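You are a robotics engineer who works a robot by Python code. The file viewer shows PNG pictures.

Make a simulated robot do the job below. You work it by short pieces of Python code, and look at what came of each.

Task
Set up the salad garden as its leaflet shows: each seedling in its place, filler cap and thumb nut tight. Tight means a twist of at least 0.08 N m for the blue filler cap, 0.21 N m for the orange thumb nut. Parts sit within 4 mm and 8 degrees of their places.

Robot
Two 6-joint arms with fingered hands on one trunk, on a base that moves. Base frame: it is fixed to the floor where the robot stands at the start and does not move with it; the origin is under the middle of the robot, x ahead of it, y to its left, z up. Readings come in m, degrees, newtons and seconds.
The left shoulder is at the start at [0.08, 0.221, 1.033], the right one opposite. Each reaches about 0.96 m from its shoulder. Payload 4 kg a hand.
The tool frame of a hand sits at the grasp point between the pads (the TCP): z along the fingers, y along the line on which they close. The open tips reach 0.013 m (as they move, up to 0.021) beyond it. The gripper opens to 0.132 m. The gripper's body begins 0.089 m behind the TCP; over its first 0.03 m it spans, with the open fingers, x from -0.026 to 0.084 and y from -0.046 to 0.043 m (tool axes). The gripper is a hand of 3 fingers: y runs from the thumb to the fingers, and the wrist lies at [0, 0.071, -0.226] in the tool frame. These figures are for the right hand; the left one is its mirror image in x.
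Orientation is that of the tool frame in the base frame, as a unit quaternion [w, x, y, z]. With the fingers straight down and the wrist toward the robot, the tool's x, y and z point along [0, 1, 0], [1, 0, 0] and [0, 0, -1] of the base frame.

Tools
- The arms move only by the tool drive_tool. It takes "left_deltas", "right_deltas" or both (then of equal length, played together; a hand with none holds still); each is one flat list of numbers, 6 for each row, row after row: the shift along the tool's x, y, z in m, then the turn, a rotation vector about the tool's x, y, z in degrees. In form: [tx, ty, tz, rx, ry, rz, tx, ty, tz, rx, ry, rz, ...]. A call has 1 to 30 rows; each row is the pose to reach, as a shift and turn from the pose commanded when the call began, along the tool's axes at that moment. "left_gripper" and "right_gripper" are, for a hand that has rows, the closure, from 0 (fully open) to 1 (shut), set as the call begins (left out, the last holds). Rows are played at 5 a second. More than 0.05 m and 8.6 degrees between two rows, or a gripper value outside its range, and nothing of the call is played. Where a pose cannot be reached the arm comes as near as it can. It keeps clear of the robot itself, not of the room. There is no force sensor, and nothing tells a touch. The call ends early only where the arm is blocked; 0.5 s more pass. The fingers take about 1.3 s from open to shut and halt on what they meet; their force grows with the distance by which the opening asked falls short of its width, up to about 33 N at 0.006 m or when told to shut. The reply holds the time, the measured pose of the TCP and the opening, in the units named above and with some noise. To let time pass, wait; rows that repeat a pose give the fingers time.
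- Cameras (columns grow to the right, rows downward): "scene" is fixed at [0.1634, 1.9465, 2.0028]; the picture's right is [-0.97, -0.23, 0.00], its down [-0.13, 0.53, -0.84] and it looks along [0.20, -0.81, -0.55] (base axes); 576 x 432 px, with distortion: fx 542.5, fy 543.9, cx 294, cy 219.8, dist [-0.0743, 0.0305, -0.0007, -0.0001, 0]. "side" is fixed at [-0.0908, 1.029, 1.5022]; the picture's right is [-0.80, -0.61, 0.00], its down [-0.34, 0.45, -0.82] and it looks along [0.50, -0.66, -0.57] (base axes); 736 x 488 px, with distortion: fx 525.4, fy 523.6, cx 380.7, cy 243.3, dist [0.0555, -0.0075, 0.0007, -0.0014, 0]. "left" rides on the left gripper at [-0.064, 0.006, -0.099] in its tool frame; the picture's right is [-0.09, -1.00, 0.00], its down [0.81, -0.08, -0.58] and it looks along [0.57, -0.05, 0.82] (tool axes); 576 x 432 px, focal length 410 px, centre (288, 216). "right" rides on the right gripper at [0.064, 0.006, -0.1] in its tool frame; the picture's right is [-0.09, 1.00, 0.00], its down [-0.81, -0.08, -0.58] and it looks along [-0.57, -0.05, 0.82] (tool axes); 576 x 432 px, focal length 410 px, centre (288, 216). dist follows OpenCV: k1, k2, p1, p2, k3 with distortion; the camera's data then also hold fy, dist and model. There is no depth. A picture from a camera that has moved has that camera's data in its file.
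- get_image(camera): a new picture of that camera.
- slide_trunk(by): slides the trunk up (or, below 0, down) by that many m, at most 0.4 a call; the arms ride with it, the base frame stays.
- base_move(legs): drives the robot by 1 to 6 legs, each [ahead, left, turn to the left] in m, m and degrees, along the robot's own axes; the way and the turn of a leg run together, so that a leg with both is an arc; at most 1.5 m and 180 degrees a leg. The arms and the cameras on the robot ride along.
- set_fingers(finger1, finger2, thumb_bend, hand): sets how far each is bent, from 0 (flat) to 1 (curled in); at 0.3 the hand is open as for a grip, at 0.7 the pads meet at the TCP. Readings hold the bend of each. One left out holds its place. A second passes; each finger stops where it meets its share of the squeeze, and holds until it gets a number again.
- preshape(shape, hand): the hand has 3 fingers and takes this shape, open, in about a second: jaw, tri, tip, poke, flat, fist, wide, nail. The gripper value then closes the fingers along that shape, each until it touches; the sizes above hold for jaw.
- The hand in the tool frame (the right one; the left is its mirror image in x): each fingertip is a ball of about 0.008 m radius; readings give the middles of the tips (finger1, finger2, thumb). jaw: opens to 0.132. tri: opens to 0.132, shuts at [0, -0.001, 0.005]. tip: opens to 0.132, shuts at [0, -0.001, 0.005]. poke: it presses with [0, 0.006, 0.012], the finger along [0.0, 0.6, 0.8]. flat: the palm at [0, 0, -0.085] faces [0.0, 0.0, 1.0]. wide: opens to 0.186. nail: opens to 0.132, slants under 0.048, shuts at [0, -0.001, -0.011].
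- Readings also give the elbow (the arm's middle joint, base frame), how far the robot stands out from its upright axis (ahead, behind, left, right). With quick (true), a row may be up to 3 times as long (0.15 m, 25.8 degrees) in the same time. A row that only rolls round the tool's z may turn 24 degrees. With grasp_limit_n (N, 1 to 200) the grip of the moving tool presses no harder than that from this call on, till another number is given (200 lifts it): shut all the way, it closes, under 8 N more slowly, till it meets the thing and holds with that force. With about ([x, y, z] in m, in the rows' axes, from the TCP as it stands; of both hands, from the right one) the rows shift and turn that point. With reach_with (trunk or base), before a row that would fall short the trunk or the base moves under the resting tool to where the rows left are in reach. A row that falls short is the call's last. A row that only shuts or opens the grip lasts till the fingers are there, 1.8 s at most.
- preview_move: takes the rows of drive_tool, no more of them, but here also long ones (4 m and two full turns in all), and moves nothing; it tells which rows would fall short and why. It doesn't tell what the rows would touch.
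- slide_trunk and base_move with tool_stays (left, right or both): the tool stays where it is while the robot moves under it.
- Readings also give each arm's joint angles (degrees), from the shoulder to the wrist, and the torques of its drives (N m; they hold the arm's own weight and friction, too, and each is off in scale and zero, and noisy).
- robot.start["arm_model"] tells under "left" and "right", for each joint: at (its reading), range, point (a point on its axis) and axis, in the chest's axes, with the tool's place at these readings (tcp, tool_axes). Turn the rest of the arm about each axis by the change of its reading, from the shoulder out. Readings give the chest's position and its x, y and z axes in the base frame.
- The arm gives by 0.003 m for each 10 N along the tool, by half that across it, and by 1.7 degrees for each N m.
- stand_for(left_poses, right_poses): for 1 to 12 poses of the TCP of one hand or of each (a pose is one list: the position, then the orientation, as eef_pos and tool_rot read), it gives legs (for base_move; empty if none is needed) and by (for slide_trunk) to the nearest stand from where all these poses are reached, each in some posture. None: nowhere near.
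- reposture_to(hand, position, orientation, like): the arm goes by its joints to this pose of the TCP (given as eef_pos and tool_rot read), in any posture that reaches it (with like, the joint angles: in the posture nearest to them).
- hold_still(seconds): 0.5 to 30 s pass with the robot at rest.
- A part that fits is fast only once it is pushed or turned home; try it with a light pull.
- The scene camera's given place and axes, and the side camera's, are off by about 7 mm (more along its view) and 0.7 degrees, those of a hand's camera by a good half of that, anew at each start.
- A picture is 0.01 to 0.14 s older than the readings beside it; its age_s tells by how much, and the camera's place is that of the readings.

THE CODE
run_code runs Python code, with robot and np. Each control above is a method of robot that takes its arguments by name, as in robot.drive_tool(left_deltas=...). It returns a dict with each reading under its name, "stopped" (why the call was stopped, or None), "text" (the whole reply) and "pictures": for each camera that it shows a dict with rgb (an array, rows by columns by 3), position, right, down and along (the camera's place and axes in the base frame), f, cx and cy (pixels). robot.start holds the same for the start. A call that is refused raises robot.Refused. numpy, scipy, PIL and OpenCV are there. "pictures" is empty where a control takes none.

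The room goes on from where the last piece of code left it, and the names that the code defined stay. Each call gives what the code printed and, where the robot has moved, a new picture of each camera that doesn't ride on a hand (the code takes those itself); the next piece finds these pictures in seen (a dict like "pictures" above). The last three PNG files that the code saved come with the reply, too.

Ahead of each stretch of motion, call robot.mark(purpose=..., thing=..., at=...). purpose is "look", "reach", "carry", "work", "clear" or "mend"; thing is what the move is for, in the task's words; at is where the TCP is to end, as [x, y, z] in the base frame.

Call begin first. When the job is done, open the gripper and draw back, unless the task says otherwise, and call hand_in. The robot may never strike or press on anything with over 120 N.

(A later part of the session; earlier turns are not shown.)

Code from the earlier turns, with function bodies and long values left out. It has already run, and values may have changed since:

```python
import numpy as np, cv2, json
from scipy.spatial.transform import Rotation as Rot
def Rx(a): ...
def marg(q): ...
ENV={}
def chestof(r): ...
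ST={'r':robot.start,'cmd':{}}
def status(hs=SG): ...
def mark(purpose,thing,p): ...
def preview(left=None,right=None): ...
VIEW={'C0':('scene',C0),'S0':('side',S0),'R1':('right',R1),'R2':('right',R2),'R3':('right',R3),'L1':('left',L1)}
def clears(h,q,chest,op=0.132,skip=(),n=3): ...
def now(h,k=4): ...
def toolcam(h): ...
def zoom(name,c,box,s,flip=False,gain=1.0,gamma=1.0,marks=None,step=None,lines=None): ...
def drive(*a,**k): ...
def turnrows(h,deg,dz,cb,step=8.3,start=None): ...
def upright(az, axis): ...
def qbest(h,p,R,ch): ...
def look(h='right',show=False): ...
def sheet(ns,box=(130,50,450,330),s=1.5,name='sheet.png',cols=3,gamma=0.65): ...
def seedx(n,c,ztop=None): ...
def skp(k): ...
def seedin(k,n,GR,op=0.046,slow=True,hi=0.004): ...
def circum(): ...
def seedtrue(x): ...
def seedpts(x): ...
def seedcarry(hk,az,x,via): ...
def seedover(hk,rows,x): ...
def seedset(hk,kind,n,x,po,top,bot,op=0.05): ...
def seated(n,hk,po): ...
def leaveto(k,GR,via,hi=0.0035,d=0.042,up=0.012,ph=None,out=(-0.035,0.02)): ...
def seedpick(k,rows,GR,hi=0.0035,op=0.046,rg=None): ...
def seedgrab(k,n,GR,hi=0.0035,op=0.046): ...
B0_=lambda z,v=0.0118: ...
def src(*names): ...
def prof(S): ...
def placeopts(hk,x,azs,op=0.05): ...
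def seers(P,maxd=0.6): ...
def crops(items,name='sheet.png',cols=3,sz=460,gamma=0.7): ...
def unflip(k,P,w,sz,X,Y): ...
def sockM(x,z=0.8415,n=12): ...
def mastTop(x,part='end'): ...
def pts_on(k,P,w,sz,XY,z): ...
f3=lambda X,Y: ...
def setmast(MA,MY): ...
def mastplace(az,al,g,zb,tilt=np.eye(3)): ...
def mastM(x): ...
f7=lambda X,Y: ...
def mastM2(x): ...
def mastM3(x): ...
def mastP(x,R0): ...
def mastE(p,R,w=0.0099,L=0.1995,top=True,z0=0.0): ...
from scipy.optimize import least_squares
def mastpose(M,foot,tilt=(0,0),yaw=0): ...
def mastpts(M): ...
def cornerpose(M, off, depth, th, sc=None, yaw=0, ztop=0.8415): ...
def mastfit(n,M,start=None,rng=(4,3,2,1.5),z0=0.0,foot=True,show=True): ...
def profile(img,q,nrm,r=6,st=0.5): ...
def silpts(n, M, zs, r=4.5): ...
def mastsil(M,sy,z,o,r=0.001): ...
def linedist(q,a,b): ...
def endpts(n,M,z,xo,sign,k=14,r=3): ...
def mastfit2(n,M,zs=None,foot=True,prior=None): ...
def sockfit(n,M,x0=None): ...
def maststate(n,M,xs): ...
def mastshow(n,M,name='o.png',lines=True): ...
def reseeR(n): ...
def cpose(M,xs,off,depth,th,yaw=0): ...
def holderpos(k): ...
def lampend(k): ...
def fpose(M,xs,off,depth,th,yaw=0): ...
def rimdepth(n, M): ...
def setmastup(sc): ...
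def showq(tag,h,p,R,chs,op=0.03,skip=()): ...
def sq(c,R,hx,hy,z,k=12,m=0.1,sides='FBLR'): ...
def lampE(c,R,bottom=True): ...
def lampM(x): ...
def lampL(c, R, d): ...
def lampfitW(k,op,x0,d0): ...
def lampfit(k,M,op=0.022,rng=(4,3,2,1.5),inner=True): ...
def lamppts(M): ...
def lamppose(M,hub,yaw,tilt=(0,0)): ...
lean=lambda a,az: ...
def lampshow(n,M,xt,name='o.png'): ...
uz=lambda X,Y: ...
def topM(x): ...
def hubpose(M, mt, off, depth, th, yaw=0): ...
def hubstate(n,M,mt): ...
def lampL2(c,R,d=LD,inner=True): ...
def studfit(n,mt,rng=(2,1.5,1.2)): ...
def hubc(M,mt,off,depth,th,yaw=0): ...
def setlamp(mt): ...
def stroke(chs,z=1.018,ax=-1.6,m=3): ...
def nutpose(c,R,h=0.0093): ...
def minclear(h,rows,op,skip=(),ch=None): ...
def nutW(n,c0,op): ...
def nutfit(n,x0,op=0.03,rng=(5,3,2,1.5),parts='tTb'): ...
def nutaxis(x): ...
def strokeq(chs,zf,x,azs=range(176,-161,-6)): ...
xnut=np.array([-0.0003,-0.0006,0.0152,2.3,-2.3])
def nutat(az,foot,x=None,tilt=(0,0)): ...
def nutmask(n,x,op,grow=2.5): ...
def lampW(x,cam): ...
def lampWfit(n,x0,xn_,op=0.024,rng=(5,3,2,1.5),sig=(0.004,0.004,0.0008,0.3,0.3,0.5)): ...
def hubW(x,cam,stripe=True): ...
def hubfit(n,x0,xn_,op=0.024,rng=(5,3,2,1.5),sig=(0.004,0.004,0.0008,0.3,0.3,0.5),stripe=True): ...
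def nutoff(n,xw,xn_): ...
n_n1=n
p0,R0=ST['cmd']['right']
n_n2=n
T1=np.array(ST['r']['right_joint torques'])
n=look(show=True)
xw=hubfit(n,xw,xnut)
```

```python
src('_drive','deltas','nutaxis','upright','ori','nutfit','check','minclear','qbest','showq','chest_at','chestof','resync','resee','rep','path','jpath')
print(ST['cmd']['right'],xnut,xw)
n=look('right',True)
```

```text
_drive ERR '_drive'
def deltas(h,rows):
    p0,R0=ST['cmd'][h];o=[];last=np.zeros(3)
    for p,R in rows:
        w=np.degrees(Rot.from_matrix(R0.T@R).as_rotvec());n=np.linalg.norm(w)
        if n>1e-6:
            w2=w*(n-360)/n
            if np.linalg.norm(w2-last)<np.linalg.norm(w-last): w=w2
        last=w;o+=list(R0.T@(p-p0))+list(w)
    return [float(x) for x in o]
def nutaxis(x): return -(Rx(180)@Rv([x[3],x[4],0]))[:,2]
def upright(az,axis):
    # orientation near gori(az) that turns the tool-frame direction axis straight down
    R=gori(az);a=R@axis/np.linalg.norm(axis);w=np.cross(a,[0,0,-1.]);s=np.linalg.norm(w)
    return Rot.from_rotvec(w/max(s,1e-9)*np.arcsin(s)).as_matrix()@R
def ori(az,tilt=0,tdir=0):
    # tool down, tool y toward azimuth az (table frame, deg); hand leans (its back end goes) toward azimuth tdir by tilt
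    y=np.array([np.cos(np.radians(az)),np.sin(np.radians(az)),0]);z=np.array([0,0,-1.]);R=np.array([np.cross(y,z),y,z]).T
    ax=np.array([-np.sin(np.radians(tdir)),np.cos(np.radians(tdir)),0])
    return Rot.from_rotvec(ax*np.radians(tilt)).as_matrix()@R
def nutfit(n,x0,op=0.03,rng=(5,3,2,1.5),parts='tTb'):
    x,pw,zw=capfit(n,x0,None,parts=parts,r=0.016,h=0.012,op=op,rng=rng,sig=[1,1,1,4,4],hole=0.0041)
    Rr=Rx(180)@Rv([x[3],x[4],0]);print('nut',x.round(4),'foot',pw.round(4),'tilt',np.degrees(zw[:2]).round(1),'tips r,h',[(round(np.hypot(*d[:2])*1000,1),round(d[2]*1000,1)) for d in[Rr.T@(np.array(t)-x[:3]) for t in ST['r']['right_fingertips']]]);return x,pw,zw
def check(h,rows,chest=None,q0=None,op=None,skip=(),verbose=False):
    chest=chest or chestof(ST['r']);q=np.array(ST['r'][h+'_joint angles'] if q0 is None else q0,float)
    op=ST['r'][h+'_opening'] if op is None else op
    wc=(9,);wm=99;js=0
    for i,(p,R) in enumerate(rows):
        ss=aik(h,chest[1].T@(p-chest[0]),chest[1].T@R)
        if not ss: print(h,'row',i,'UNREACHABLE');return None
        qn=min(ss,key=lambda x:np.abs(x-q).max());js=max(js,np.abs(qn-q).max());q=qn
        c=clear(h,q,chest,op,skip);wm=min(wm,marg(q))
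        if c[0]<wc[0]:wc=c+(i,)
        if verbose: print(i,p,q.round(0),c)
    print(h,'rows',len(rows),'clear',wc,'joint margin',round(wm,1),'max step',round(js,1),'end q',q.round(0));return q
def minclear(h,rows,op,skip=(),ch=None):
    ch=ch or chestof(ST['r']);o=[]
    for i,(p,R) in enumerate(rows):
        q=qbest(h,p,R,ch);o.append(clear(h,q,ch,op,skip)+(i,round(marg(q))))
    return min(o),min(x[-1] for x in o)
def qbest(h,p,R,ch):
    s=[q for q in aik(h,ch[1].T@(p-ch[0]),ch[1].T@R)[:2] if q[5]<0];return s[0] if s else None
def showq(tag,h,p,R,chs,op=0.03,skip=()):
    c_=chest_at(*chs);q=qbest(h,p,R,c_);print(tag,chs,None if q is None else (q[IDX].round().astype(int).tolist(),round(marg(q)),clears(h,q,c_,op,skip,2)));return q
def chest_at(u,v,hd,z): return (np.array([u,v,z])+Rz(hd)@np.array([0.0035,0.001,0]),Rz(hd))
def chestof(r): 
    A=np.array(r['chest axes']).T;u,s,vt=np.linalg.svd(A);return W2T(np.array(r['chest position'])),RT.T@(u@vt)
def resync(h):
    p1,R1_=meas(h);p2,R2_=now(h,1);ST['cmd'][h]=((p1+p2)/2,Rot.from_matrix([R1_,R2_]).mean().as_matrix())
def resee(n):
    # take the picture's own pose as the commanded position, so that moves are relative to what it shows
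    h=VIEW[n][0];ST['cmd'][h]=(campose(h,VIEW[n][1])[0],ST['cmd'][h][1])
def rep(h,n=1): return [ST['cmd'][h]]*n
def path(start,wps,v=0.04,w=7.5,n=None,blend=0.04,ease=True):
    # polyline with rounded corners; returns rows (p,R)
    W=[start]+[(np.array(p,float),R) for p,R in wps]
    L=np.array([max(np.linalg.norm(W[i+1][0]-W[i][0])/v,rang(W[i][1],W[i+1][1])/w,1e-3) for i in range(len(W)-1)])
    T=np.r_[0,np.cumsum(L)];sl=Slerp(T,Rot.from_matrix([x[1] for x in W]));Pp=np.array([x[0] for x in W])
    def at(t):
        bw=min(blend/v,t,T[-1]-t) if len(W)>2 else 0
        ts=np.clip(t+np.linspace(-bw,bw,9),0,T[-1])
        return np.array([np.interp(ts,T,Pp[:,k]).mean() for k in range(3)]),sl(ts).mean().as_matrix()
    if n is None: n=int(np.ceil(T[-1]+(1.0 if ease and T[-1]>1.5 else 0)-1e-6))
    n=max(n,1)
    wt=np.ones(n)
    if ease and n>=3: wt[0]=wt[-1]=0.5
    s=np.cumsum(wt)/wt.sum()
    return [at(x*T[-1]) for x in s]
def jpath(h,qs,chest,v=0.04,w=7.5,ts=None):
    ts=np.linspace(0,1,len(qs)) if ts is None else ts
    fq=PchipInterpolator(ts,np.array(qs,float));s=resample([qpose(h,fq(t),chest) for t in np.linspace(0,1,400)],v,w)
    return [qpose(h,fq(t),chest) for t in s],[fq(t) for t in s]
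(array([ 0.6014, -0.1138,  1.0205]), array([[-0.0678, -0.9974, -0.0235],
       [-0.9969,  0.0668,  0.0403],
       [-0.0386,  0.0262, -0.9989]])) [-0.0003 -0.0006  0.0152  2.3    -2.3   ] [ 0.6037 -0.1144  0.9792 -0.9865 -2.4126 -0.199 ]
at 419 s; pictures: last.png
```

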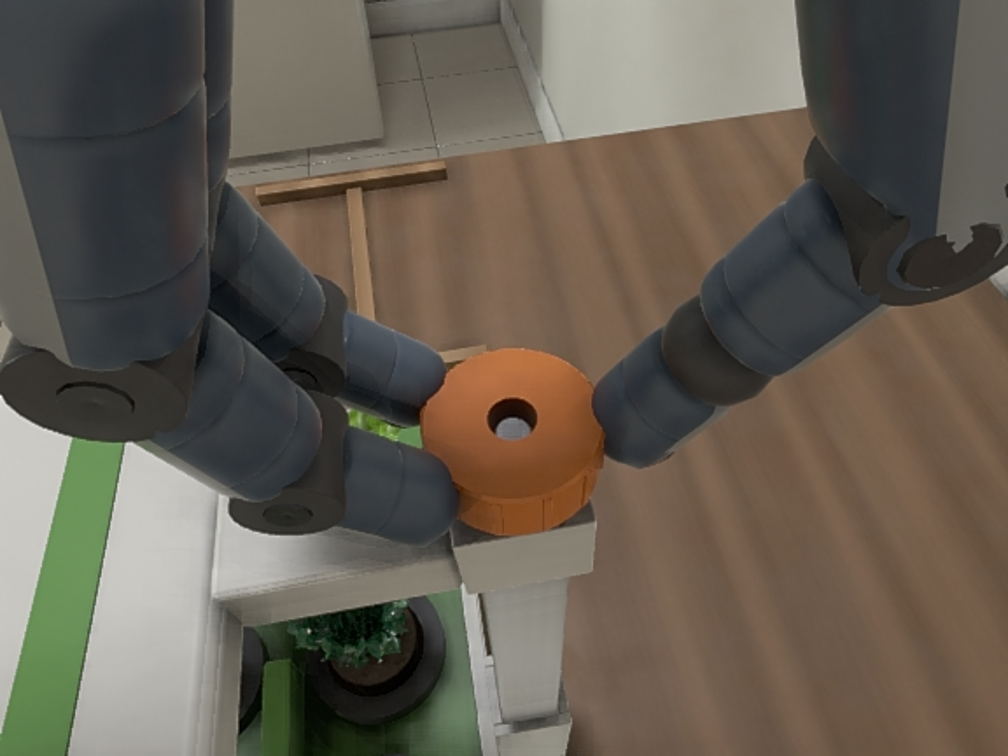

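```python
pm,Rm_=now('right',8);pc,Rc=ST['cmd']['right']
print('meas',pm.round(4),'cmd',pc.round(4),'rot diff',np.degrees(Rot.from_matrix(Rm_@Rc.T).as_rotvec()).round(2))
xn2,pw,zw=nutfit(n,np.array([-0.0003,-0.0006,0.014,2.3,-2.3]),op=0.024)
print('nut axis in table frame',np.degrees((-Rm_@nutaxis(xnut))[:2]))
print(ST['r']['right_fingertips'],ST['r']['right_joint torques'] if 'right_joint torques' in ST['r'] else [k for k in ST['r']])
cb=np.array([-0.0003,-0.0006,0.008])
ch=chestof(ST['r'])
for deg in (330,):
    rows=turnrows('right',deg,-0.0025,cb)
    print(len(rows))
    for i,(p,R) in enumerate(rows[::3]):
        q=qbest('right',p,R,ch);print(i*3,None if q is None else (q.round(0),round(marg(q),1),clears('right',q,ch,0.024,('stud','spig','lhub'),2)))
print(robot.start['arm_model']['right'])
```

```text
meas [ 0.6029 -0.1151  1.0232] cmd [ 0.6014 -0.1138  1.0205] rot diff [ 0.05 -0.27 -0.42]
fit n 92 / 105 med px 0.29 p85 0.78 x [ 0.0005 -0.0006  0.0131  1.3087 -5.7727]
nut [ 0.0005 -0.0006  0.0131  1.3087 -5.7727] foot [ 0.6032 -0.1151  1.0101] tilt [0.2 3.5] tips r,h [(np.float64(20.7), np.float64(6.7)), (np.float64(21.0), np.float64(9.5)), (np.float64(22.0), np.float64(8.8))]
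nut axis in table frame [-1.0662  0.0928]
[[0.0117, 0.0165, 0.0056], [-0.0119, 0.0172, 0.0052], [0.0002, -0.0224, 0.0038]] [-0.93, 12.83, 1.78, 5.84, -0.28, 0.18, -0.14]
41
0 (array([ -11.,   21.,    0.,   75.,  -12.,  -60., -157.]), np.float64(15.2), [(0.009, 'larm', 'finger'), (0.027, 'mast', 'finger')])
3 (array([ -14.,   24.,    0.,   72.,  -28.,  -68., -128.]), np.float64(44.2), [(0.009, 'larm', 'finger'), (0.026, 'mast', 'finger')])
6 (array([ -15.,   28.,    0.,   66.,  -37.,  -81., -103.]), np.float64(34.1), [(0.009, 'larm', 'finger'), (0.026, 'mast', 'finger')])
9 (array([-16.,  33.,   0.,  56., -38., -94., -81.]), np.float64(21.3), [(0.01, 'larm', 'finger'), (0.026, 'mast', 'finger')])
12 (array([ -15.,   40.,    0.,   45.,  -34., -104.,  -59.]), np.float64(11.0), [(0.01, 'larm', 'finger'), (0.026, 'mast', 'finger')])
15 (array([ -14.,   48.,    0.,   30.,  -23., -109.,  -34.]), np.float64(5.8), [(0.008, 'larm', 'finger'), (0.026, 'mast', 'finger')])
18 None
21 None
24 None
27 (array([  -5.,   45.,    0.,   35.,   31., -103.,   58.]), np.float64(11.9), [(0.008, 'larm', 'finger'), (0.026, 'mast', 'finger')])
30 (array([ -3.,  38.,   0.,  48.,  38., -95.,  81.]), np.float64(20.2), [(0.011, 'larm', 'finger'), (0.025, 'mast', 'finger')])
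33 (array([ -3.,  32.,   0.,  59.,  38., -83., 103.]), np.float64(31.8), [(0.009, 'larm', 'finger'), (0.026, 'mast', 'finger')])
36 (array([ -4.,  26.,   0.,  67.,  32., -71., 126.]), np.float64(44.1), [(0.008, 'larm', 'finger'), (0.025, 'mast', 'finger')])
39 (array([ -6.,  23.,   0.,  73.,  18., -61., 154.]), np.float64(18.3), [(0.008, 'larm', 'finger'), (0.024, 'mast', 'finger')])
{'at': [-3.84, 75.64, 0.0, 129.42, -2.71, 115.01, 1.8], 'range': [[-107.0, 107.0], [-66.0, 124.0], [0.0, 0.0], [2.0, 147.0], [-164.0, 164.0], [-115.0, 115.0], [-172.0, 172.0]], 'point': [[0.078, -0.221, 0.1038], [0.0781, -0.221, 0.0002], [0.1869, -0.2137, -0.0275], [0.4501, -0.1961, -0.0553], [0.4379, -0.1969, 0.0599], [0.3392, -0.2035, 0.2704], [0.2944, -0.2035, 0.2166]], 'axis': [[0.0018, 0.0002, -1.0], [0.0669, -0.9978, -0.0001], [0.0, 0.0, 0.0], [0.0669, -0.9978, -0.0001], [-0.4243, -0.0285, 0.9051], [0.0241, -0.9995, -0.0202], [-0.6409, 0.0, -0.7677]], 'slides': [False, False, False, False, False, False, False], 'tcp': [0.2691, -0.2035, 0.0446], 'tool_axes': [[-0.0001, 1.0, 0.0001], [1.0, 0.0001, 0.0025], [0.0025, 0.0001, -1.0]]}
at 419 s; pictures: none, as the robot has not moved
```

```python
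src('aik','marg')
rows=turnrows('right',330,-0.0025,cb)
print(preview(right=rows))
def scan(ch,rows):
    o=[]
    for p,R in rows:
        q=qbest('right',p,R,ch)
        if q is None: return None
        o.append((q[5],q[3]))
    o=np.array(o);return o.min(0).round(1)
mid=rows[14:28]
for du in(-0.02,-0.01,0,0.01,0.02,0.03):
    print(du,[scan((ch[0]+[du,0,dz],ch[1]),mid) for dz in(-0.01,-0.005,0,0.004,0.0075)])
```

```text
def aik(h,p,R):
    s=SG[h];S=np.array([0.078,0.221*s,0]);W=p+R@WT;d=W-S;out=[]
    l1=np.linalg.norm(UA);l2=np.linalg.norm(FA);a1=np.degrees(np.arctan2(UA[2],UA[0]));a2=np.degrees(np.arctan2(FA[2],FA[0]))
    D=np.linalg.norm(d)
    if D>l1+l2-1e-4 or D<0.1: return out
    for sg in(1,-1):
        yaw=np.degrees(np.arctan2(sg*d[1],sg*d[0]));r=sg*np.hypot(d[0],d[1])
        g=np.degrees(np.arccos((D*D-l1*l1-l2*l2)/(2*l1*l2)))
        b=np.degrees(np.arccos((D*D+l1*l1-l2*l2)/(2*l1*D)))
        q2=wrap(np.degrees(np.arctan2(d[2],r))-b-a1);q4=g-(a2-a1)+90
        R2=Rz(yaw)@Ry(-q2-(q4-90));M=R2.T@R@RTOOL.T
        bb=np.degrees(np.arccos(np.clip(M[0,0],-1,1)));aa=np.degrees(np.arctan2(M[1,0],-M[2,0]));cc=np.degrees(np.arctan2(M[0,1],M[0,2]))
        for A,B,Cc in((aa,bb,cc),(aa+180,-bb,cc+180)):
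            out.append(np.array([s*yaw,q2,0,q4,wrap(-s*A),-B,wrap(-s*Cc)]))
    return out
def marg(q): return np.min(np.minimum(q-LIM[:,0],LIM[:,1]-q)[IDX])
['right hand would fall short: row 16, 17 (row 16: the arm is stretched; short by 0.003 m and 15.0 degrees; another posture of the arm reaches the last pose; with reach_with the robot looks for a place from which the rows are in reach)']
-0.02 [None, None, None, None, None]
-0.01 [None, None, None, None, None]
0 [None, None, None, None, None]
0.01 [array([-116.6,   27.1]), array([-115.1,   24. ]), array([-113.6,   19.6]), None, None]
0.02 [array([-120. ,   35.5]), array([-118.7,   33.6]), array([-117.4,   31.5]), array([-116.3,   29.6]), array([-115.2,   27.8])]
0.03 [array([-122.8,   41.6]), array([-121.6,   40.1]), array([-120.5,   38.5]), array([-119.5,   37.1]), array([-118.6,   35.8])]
at 419 s; pictures: scene, side
```

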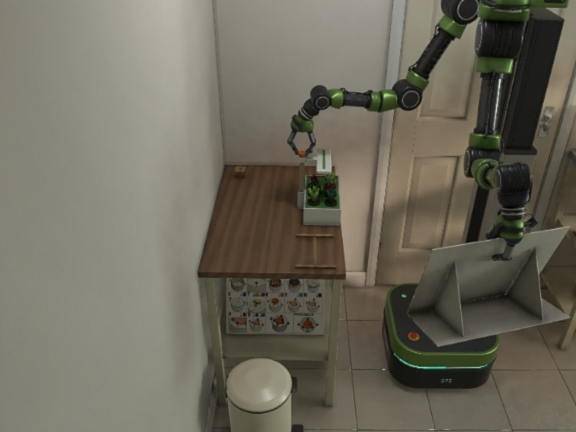

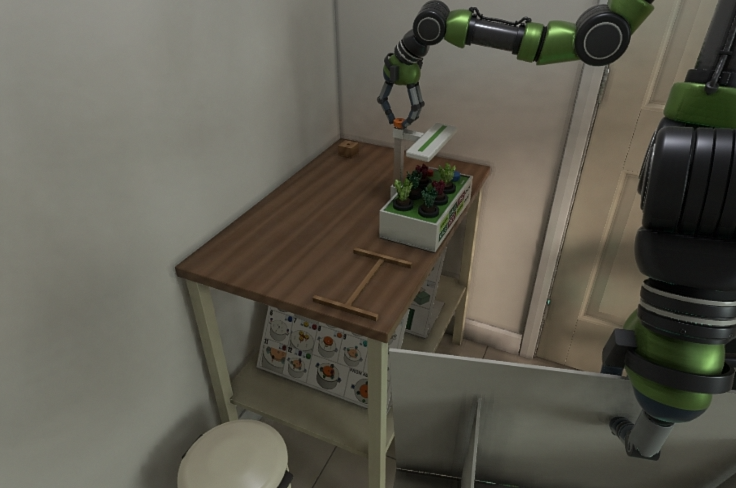

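```python
AXS=np.array([-0.017,-0.003,1.]);AXS/=np.linalg.norm(AXS)
def turn2(deg,dz,cb,step=8.3,start=None,ax=None,ease=True):
    ax=AXS if ax is None else ax
    p0,R0=start or ST['cmd']['right'];A=p0+R0@cb
    n=max(int(np.ceil(abs(deg)/step+(1 if abs(deg)>20 and ease else 0))),1);wt=np.ones(n)
    if n>=4 and ease: wt[0]=wt[-1]=0.5
    o=[]
    for s in np.cumsum(wt)/wt.sum():
        Q=Rot.from_rotvec(ax*np.radians(-deg*s)).as_matrix();o.append((A+ax*dz*s-Q@R0@cb,Q@R0))
    return o
cb=np.array([-0.0003,-0.0008,0.008])
nA=n
for deg in(150,145,140,135,130):
    rows=turn2(deg,-0.0004,cb);b=preview(right=rows);q=qbest('right',*rows[-1],ch)
    print(deg,b,None if q is None else q.round(0))
    if not b and q is not None and q[3]>26: break
mark('work','thumb nut',rows[-1][0])
r=drive(right=rows);status(['right']);print(r['right_joint torques'],r['right_fingertips'])
n=look('right',True)
```

```text
150 [] [ -12.   50.    0.   26.  -10. -111.  -13.]
145 [] [ -12.   49.    0.   28.  -13. -111.  -18.]
right p [ 0.6027 -0.1131  1.0226] err mm [ 0.8 -0.6  2.5] rot [-0.1 -0.1 -0.3] open 0.0248 q [-12.1, 47.5, 0.0, 31.7, -13.3, -113.2, -18.4]
t 423.8 stopped None chest [-0.0511  0.002   1.5808]
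[-1.67, 19.22, 1.39, 5.53, -0.05, 0.16, -0.12] [[0.0117, 0.0165, 0.0056], [-0.0112, 0.0187, 0.0035], [0.0002, -0.0224, 0.0038]]
at 424 s; pictures: scene, side, last.png
```

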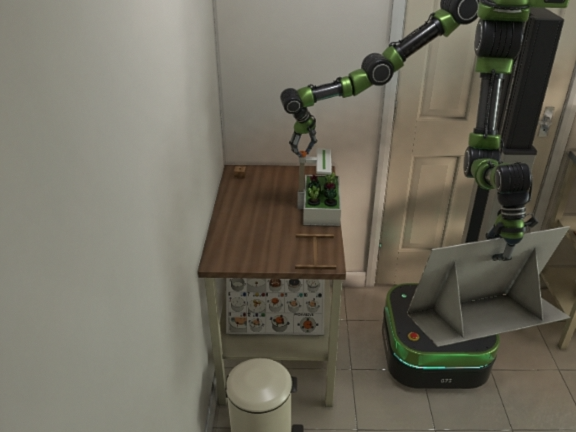

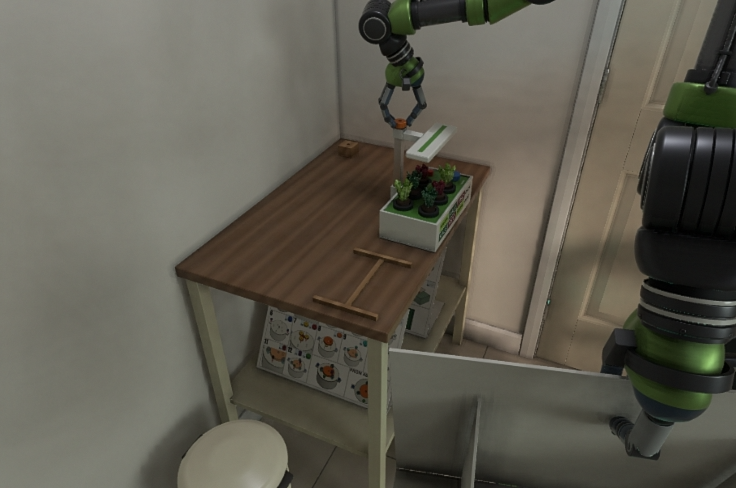

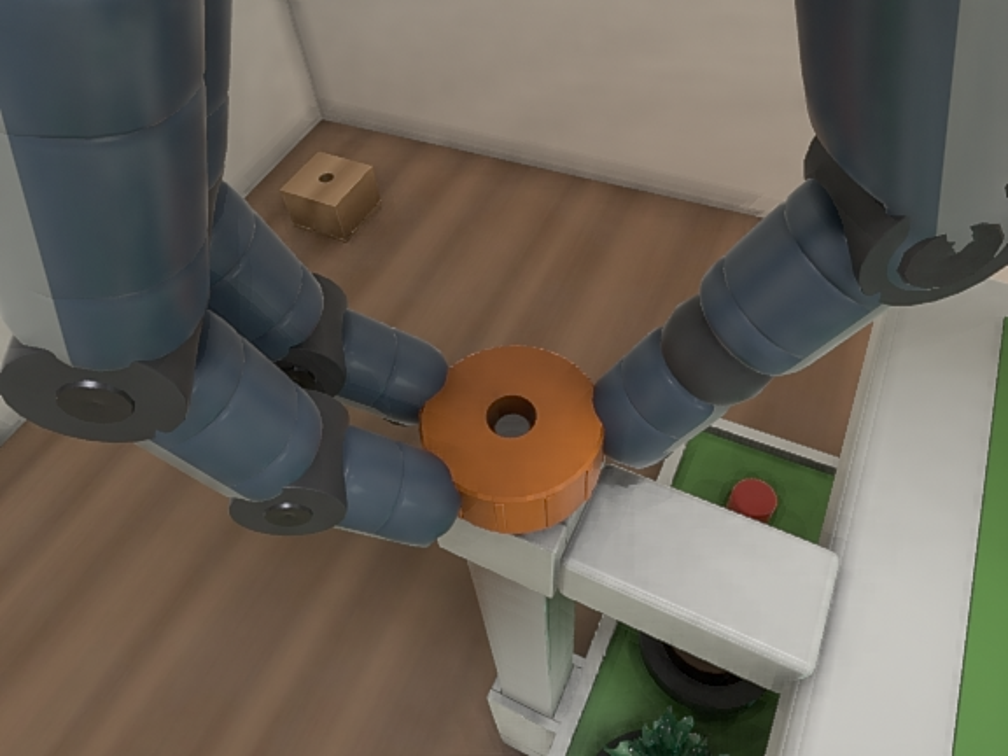

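```python
src('crops','zoom','sheet')
from PIL import Image
def cmpc(ns,box_,k=6,fn='cmp.png'):
    ims=[]
    for m in ns:
        a=np.asarray(VIEW[m][1]['rgb'])[box_[1]:box_[3],box_[0]:box_[2]]
        a=np.clip(255*(a/255.)**0.75,0,255).astype(np.uint8)
        ims.append(cv2.resize(a,None,fx=k,fy=k,interpolation=cv2.INTER_CUBIC))
    Image.fromarray(np.hstack(ims)).save(fn)
cmpc([nA,n],(232,190,352,330))
xn3,pw,zw=nutfit(n,xn2,op=0.024)
print(now('right',6)[0])
```

```text
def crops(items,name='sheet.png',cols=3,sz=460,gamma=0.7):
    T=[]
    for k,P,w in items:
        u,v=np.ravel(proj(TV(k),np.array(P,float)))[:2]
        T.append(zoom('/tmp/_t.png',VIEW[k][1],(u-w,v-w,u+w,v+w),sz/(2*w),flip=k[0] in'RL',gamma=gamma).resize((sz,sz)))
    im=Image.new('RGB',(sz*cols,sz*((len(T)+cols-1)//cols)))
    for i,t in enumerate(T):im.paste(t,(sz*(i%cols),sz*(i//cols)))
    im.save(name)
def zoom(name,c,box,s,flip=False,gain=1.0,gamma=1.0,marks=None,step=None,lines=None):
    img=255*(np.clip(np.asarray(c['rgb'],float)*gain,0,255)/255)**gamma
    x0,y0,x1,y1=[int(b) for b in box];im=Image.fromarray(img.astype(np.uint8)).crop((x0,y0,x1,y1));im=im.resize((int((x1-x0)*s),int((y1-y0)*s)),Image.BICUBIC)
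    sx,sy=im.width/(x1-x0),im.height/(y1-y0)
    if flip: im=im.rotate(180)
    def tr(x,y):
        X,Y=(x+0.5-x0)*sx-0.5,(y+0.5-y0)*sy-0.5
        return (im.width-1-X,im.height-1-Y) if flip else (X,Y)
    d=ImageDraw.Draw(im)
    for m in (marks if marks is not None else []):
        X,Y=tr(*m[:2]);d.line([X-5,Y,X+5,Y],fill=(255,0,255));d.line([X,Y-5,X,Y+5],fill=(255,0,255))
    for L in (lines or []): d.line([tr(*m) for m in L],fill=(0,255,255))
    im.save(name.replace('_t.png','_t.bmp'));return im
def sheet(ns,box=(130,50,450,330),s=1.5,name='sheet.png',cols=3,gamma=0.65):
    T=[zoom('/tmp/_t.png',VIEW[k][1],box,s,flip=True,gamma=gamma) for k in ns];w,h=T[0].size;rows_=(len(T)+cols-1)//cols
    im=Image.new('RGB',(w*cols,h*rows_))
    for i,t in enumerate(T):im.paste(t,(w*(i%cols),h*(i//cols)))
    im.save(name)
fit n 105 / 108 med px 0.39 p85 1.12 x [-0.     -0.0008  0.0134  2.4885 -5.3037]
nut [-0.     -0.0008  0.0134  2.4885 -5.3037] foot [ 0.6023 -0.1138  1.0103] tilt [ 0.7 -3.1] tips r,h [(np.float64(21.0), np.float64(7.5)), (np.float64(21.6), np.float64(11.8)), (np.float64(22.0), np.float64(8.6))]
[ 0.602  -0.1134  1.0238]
at 424 s; pictures: cmp.png
```

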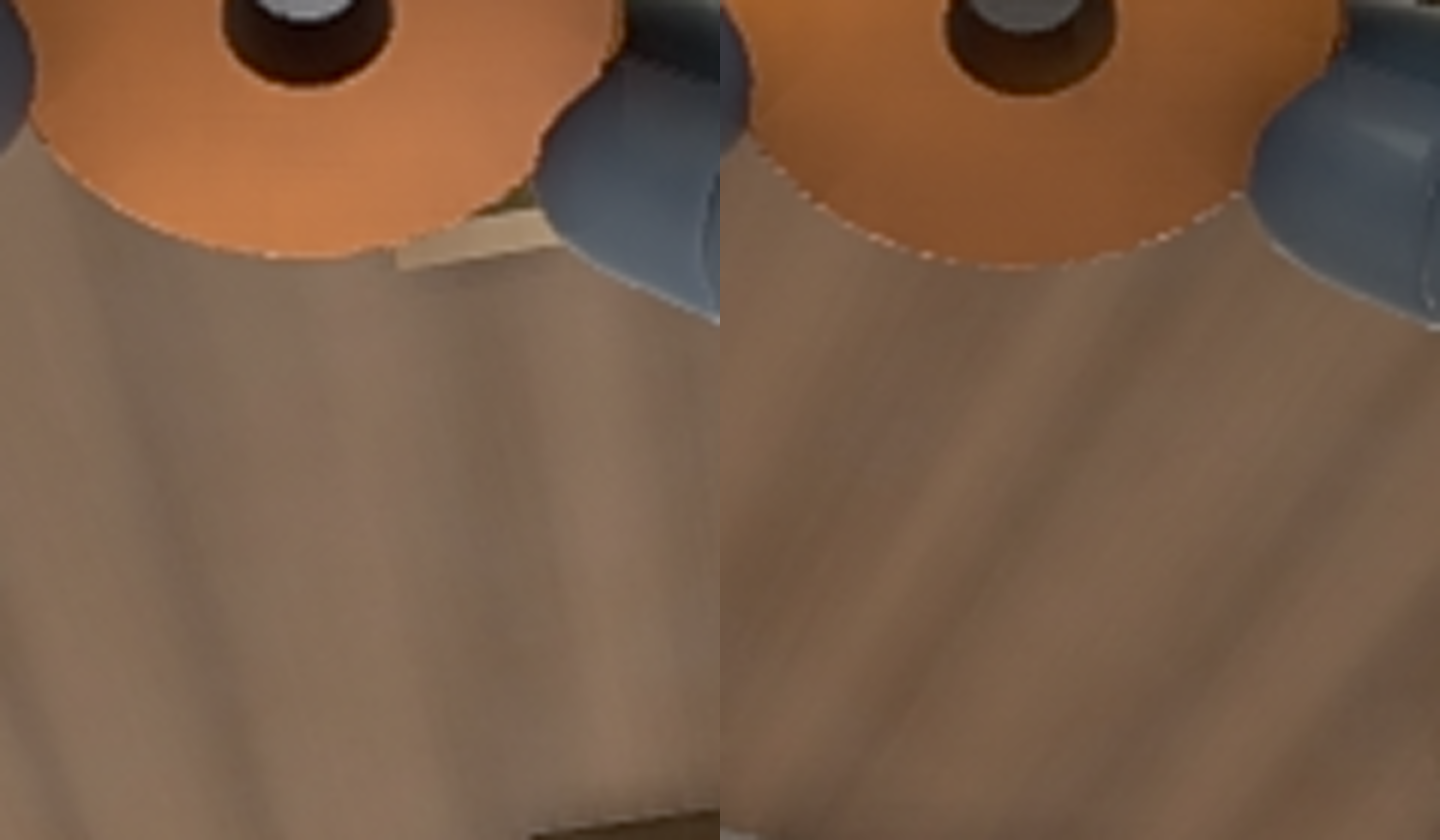

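```python
sheet([nA,n],box=(215,100,345,245),s=5.5,cols=2,gamma=0.7)
xw2=hubfit(n,xw,xn3);d,ht=nutoff(n,xw2,xn3);print(xw2,ht)
xwA=hubfit(nA,xw,xn2);d,ht=nutoff(nA,xwA,xn2);print(xwA,ht)
```

```text
fit n 54 / 116 med px 0.22 p85 0.49 x [ 0.6025 -0.1161  0.9773  0.9254 -2.3726 -1.0854]
nut foot from the stud axis, above the hub, mm [0.9 2.7 9.6] tilt [ 0.7 -3.1]
[ 0.6025 -0.1161  0.9773  0.9254 -2.3726 -1.0854] [ 0.6016 -0.1165  1.0007]
fit n 63 / 86 med px 0.2 p85 0.42 x [ 0.6036 -0.1143  0.979  -0.769  -2.3564 -0.333 ]
nut foot from the stud axis, above the hub, mm [ 0.7 -1.1  7.6] tilt [0.2 3.5]
[ 0.6036 -0.1143  0.979  -0.769  -2.3564 -0.333 ] [ 0.6026 -0.114   1.0025]
at 424 s; pictures: sheet.png
```

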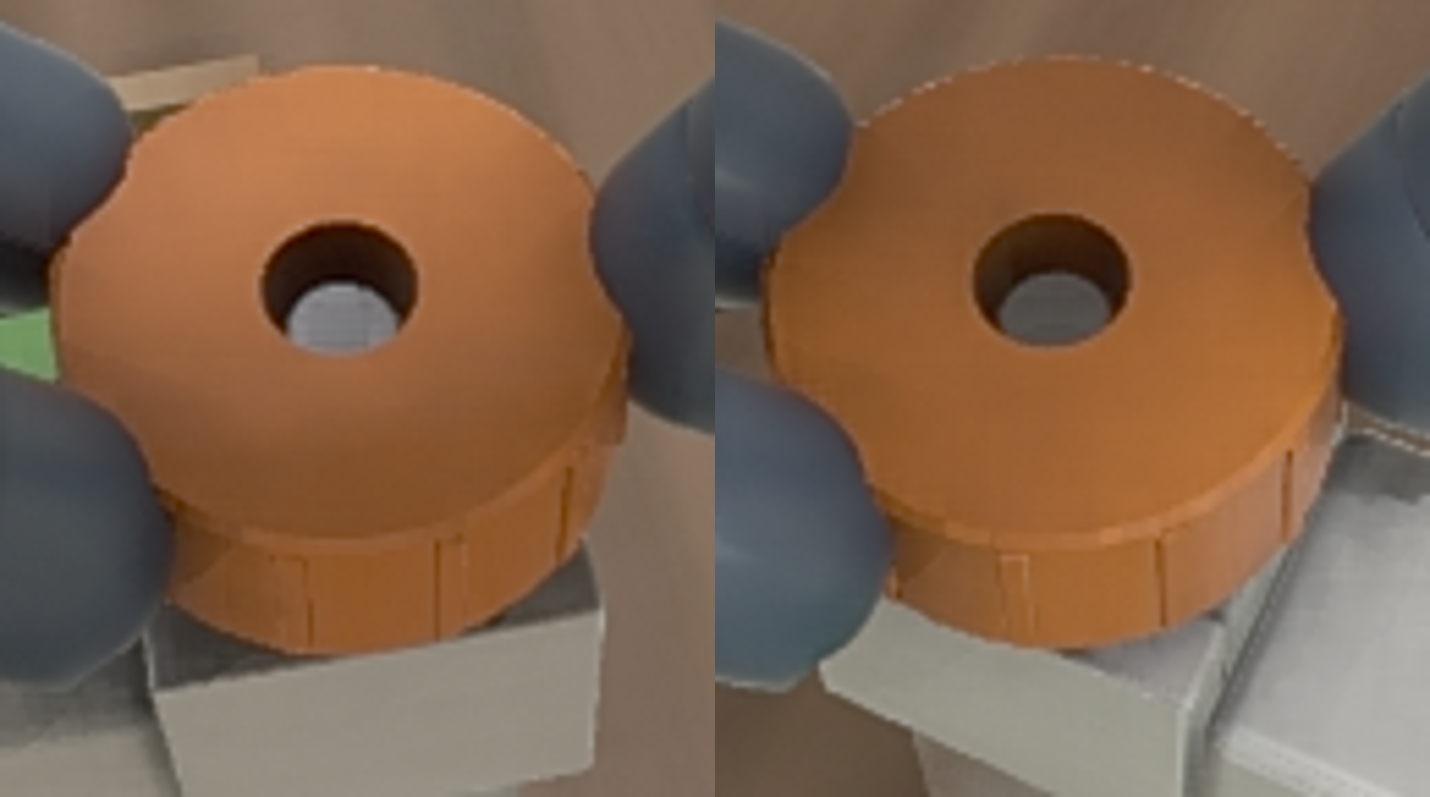

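```python
from scipy.ndimage import map_coordinates,gaussian_filter
tc=toolcam('right');print(tc)
def tproj(P):
    d=np.atleast_2d(P)-tc['position'];z=d@tc['along'];return np.c_[288+410.2*(d@tc['right'])/z,216+410.2*(d@tc['down'])/z]
def radial(img,c,angs,r0,r1,sign):
    o=[]
    for a in angs:
        d=np.array([np.cos(a),np.sin(a)]);rs=np.arange(r0,r1,0.05);v=map_coordinates(img,[c[1]+rs*d[1],c[0]+rs*d[0]],order=3)
        g=np.gradient(v)*sign;i=np.argmax(g);lo,hi=max(i-25,0),min(i+25,len(rs)-1);w=np.clip(g[lo:hi]-0.3*g[i],0,None);o.append(c+d*(w@rs[lo:hi])/w.sum())
    return np.array(o)
def studdepth(m,xn_=None,rs=0.003,show=False,sc=None):
    a=np.asarray(VIEW[m][1]['rgb'],float);red=gaussian_filter(a[...,0]-a[...,2],0.4);blu=gaussian_filter(a[...,2]+0.3*a[...,1],0.4);lum=gaussian_filter(a[...,0],0.4)
    xn_=xn3 if xn_ is None else xn_;ax=nutaxis(xnut);top=xn_[:3]-ax*0.012
    c=tproj(top)[0]
    e1=np.cross(ax,[0,1,0]);e1/=np.linalg.norm(e1);e2=np.cross(ax,e1);th=np.linspace(0,2*np.pi,720)
    circ=lambda c3,r:tproj(c3+r*(np.outer(np.cos(th),e1)+np.outer(np.sin(th),e2)))
    pts=radial(red,c,np.radians(np.arange(0,360,10)),8,19,1)
    def dist(pts,L): return np.min(np.linalg.norm(pts[:,None]-L[None],axis=2),1)
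    s=least_squares(lambda x:dist(pts,circ(top+[x[0]*1e-3,x[1]*1e-3,0],x[2]*1e-3))/0.2,[0,0,4.1],loss='cauchy',diff_step=None,x_scale=1,jac='3-point')
    top2=top+[s.x[0]*1e-3,s.x[1]*1e-3,0];ch_=tproj(top2)[0]
    cs=tproj(top2+ax*(0.005 if sc is None else sc))[0]
    p2=radial(blu,cs,np.radians(np.arange(10,171,8)),5,14,-1)
    s2=least_squares(lambda x:dist(p2,circ(top2+ax*x[0]*1e-3+e2*x[1]*1e-3,x[2]*1e-3))/0.2,[5 if sc is None else sc*1e3,0,3.0],loss='cauchy',jac='3-point')
    s3=least_squares(lambda x:dist(p2,circ(top2+ax*x[0]*1e-3+e2*x[1]*1e-3,rs))/0.2,[5 if sc is None else sc*1e3,0],loss='cauchy',jac='3-point')
    print(m,'hole',s.x.round(2),'stud depth,side,r',s2.x.round(2),'fixed r',s3.x.round(2),'res',np.median(s3.fun).round(2))
    if show: zoom('z.png',VIEW[m][1],(c[0]-25,c[1]-28,c[0]+25,c[1]+22),16,flip=True,gamma=0.6,marks=list(pts)+list(p2)).save('z.png')
    return s3.x[0]
print([k for k in VIEW if k[0]=='R'][-6:])
for m in [k for k in VIEW if k[0]=='R'][-4:]+[look('right') for i in range(2)]:
    try: studdepth(m,show=(m==n))
    except Exception as e: print(m,e)
```

```text
{'position': array([ 0.0639,  0.0072, -0.1034]), 'right': array([-0.0975,  0.9952, -0.003 ]), 'down': array([-0.8144, -0.0815, -0.5746]), 'along': array([-0.5721, -0.0536,  0.8184]), 'f': 410.2, 'cx': 288.0, 'cy': 216.0}
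['R170', 'R171', 'R172', 'R173', 'R174', 'R175']
R172 hole [0.63 0.09 4.23] stud depth,side,r [ 4.2  -0.05  3.02] fixed r [ 4.15 -0.05] res 0.33
R173 hole [ 0.   -0.07  4.28] stud depth,side,r [ 4.19 -0.02  3.01] fixed r [ 4.16 -0.02] res 0.39
R174 hole [ 0.   -0.07  4.28] stud depth,side,r [ 4.22 -0.02  3.03] fixed r [ 4.16 -0.02] res 0.37
R175 hole [-0.5   0.05  4.33] stud depth,side,r [3.92 0.06 3.09] fixed r [3.74 0.07] res 0.5
R176 hole [-0.51  0.04  4.33] stud depth,side,r [3.93 0.06 3.09] fixed r [3.76 0.07] res 0.52
R177 hole [-0.5   0.05  4.32] stud depth,side,r [3.9  0.07 3.08] fixed r [3.75 0.07] res 0.51
at 424 s; pictures: z.png
```

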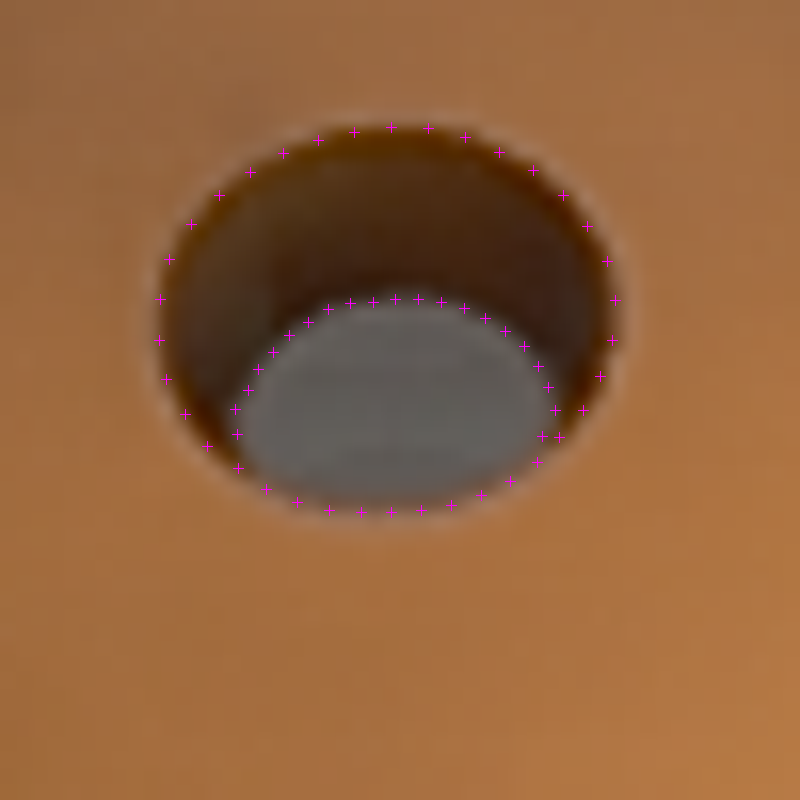

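```python
ch=chestof(ST['r'])
pc,Rc=ST['cmd']['right'];pm,Rm_=now('right',8)
print('cmd nut centre',pc+Rc@cb,'meas',pm+Rm_@cb)
NC=np.array([0.6022,-0.1143,1.0155])
def nutpose(az,lean,centre,cb_=cb):
    R=Rot.from_rotvec(np.cross([0,0,1.],AXS)).as_matrix()@upright(az,nutaxis(xnut))@Rx(lean);return np.array(centre)-R@cb_,R
for lean in(-3,0,2,3,4,5):
    o=[]
    for az in np.arange(180,-181,-5):
        p,R=nutpose(az,lean,NC);q=qbest('right',p,R,ch);o.append([az]+([np.nan]*7 if q is None else list(q)))
    o=np.array(o);tips=np.array(ST['r']['right_fingertips']);tips=np.array([[0.0117,0.0168,0.0055],[-0.0119,0.0168,0.0055],[0.0002,-0.0224,0.0038]])
    print(lean,'nan',np.isnan(o[:,1]).sum(),'J4min',np.nanmin(o[:,4]).round(1),'J6min',np.nanmin(o[:,6]).round(1),'J7',o[[0,1,2,-6,-5,-4,-3],7].round(0),'tip heights',((tips-cb)@R.T@AXS*1000+6).round(1))
print([ (k,ENV[k]) for k in ('lhub','larm','stud','spig')] if isinstance(ENV,dict) else ENV)
```

```text
cmd nut centre [ 0.602  -0.1133  1.0121] meas [ 0.602  -0.1141  1.0158]
-3 nan 0 J4min 35.0 J6min -115.0 J7 [-168. -162. -156.  161.  167.  173.  179.] tip heights [ 9.6 10.6  8.2]
0 nan 0 J4min 20.9 J6min -112.5 J7 [-167. -161. -155.  160.  167.  173.  179.] tip heights [8.7 9.7 9.3]
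2 nan 10 J4min 14.6 J6min -110.4 J7 [-167. -160. -154.  160.  166.  173.  179.] tip heights [ 8.1  9.1 10.1]
3 nan 14 J4min 19.9 J6min -109.5 J7 [-167. -160. -153.  159.  166.  173.  179.] tip heights [ 7.8  8.7 10.4]
4 nan 16 J4min 18.8 J6min -108.5 J7 [-166. -160. -153.  159.  166.  172.  179.] tip heights [ 7.5  8.4 10.8]
5 nan 18 J4min 19.4 J6min -107.6 J7 [-166. -159. -152.  159.  165.  172.  179.] tip heights [ 7.2  8.1 11.2]
[('lhub', (array([ 0.601 , -0.1147,  0.9923]), array([0.0134, 0.0134, 0.0118]), array([[ 0.9999,  0.0113,  0.    ],
       [-0.0113,  0.9999,  0.    ],
       [ 0.    ,  0.    ,  1.    ]]))), ('larm', (array([ 0.566 , -0.1143,  0.9895]), array([0.024, 0.012, 0.009]), array([[ 0.9999,  0.0113,  0.    ],
       [-0.0113,  0.9999,  0.    ],
       [ 0.    ,  0.    ,  1.    ]]))), ('stud', ('cyl', array([ 0.601 , -0.1147,  1.009 ]), 0.0045, 0.009000000000000008)), ('spig', (array([ 0.6051, -0.1152,  0.9932]), array([0.007, 0.007, 0.012]), array([[ 0.9999,  0.0113,  0.    ],
       [-0.0113,  0.9999,  0.    ],
       [ 0.    ,  0.    ,  1.    ]])))]
at 424 s; pictures: none, as the robot has not moved
```

```python
ks=[k for k in VIEW if k[0]=='R'][-22:-4];print(ks)
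sheet(ks[::2],box=(170,40,430,300),s=1.7,cols=3,gamma=0.7)
```

```text
['R154', 'R155', 'R156', 'R157', 'R158', 'R159', 'R160', 'R161', 'R162', 'R163', 'R165', 'R167', 'R168', 'R169', 'R170', 'R171', 'R172', 'R173']
at 424 s; pictures: sheet.png
```

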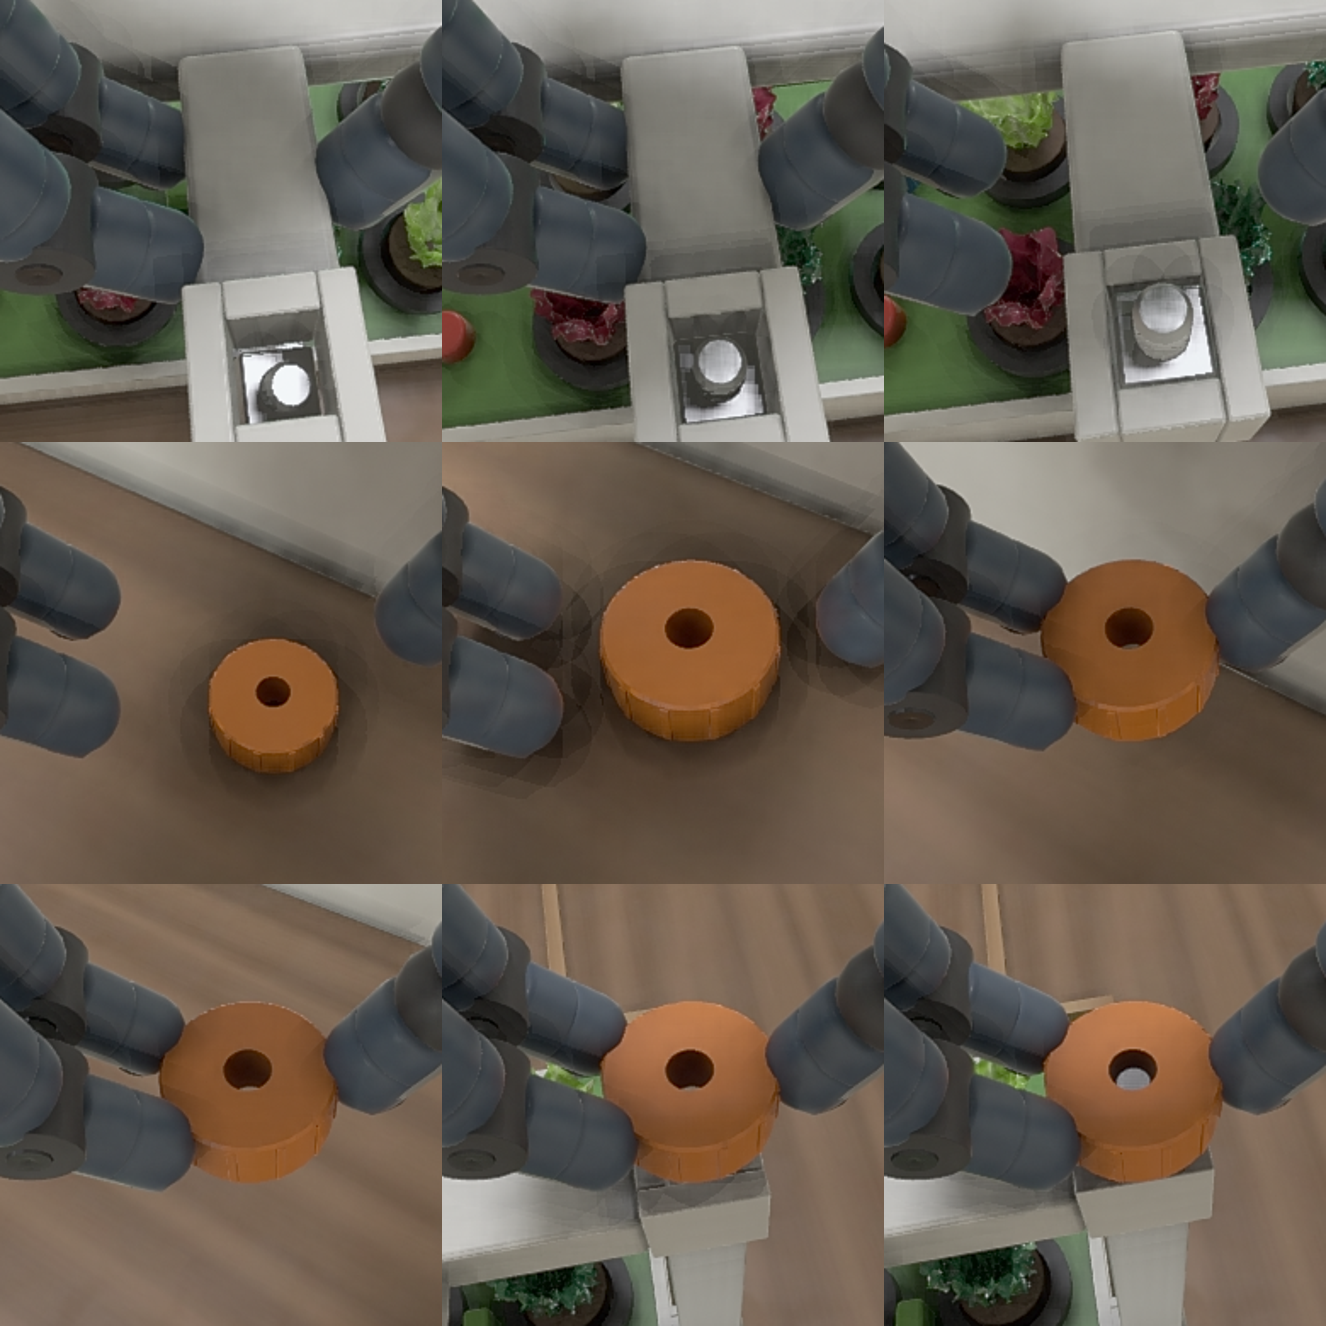

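```python
for deg in(190,186,180):
    rows=turn2(deg,0.0,cb);print(deg,len(rows),preview(right=rows))
    qs=[qbest('right',p,R,ch) for p,R in rows];print([None if q is None else (round(q[3]),round(q[5],1)) for q in qs[:10]],qs[-1])
print(minclear('right',rows,0.024,skip=('stud','spig')))
```

```text
190 24 []
[(27, np.float64(-111.4)), (23, np.float64(-110.7)), (20, np.float64(-109.8)), (19, np.float64(-109.1)), (21, np.float64(-109.0)), (24, np.float64(-109.1)), (27, np.float64(-108.8)), (31, np.float64(-108.1)), (35, np.float64(-106.7)), (39, np.float64(-104.8))] [ -7.2395  21.7338   0.      74.6875  11.0139 -59.1051 165.2931]
186 24 []
[(27, np.float64(-111.4)), (23, np.float64(-110.8)), (21, np.float64(-109.9)), (19, np.float64(-109.1)), (20, np.float64(-109.0)), (23, np.float64(-109.1)), (27, np.float64(-108.9)), (30, np.float64(-108.2)), (34, np.float64(-107.0)), (38, np.float64(-105.3))] [ -6.8002  22.0227   0.      74.2551  13.9908 -59.9148 160.2473]
180 23 []
[(27, np.float64(-111.4)), (23, np.float64(-110.8)), (20, np.float64(-109.8)), (19, np.float64(-109.1)), (21, np.float64(-109.0)), (23, np.float64(-109.1)), (27, np.float64(-108.9)), (31, np.float64(-108.1)), (34, np.float64(-106.9)), (38, np.float64(-105.0))] [ -6.1742  22.5559   0.      73.4539  18.194  -61.4767 152.8862]
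((0.002, 'lhub', 'finger', 7, 7), 4)
at 424 s; pictures: scene, side
```

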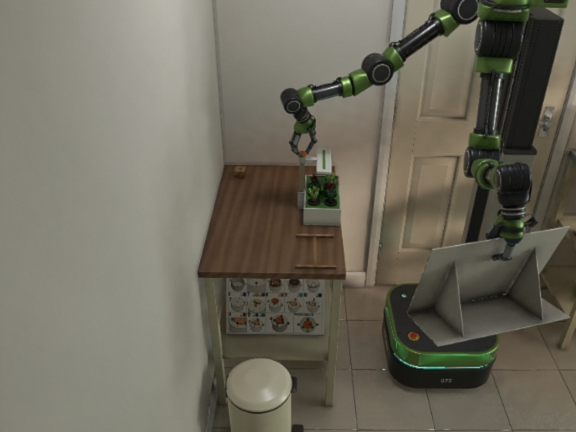

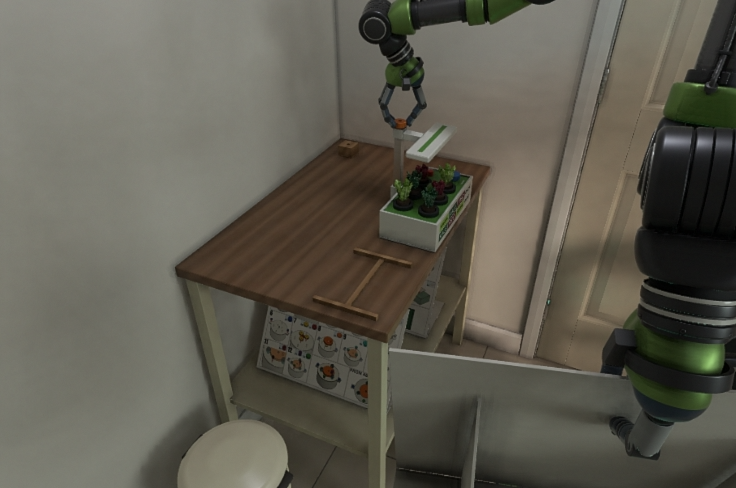

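```python
nB=n
rows=turn2(188,0.0008,cb)
print(preview(right=rows))
mark('work','thumb nut',rows[-1][0])
r=drive(right=rows);status(['right']);print(r['right_joint torques'],r['right_fingertips'])
n=look('right');studdepth(n)
sheet([nA,nB,n],box=(195,90,365,270),s=3,cols=3,gamma=0.7)
pm,Rm_=now('right',6);pc,Rc=ST['cmd']['right'];print('cmd nut centre',pc+Rc@cb,'meas',pm+Rm_@cb,'rot',np.degrees(Rot.from_matrix(Rm_@Rc.T).as_rotvec()).round(2))
```

```text
[]
right p [ 0.6029 -0.1149  1.0227] err mm [ 1.2 -0.9  1.8] rot [ 0.2  0.  -0.2] open 0.0234 q [-7.0, 21.8, 0.0, 75.3, 12.4, -60.2, 163.2]
t 429.1 stopped None chest [-0.0514  0.0017  1.5808]
[-1.15, 16.12, 1.49, 7.15, -0.12, 0.62, -0.08] [[0.0117, 0.0165, 0.0056], [-0.0118, 0.0187, 0.0058], [0.0002, -0.0224, 0.0038]]
R178 hole [-0.07  0.04  4.28] stud depth,side,r [ 2.97 -0.06  3.03] fixed r [ 2.93 -0.05] res 0.5
cmd nut centre [ 0.602  -0.1133  1.0129] meas [ 0.6037 -0.1135  1.0144] rot [ 0.17 -0.11 -0.23]
at 429 s; pictures: scene, side, sheet.png
```

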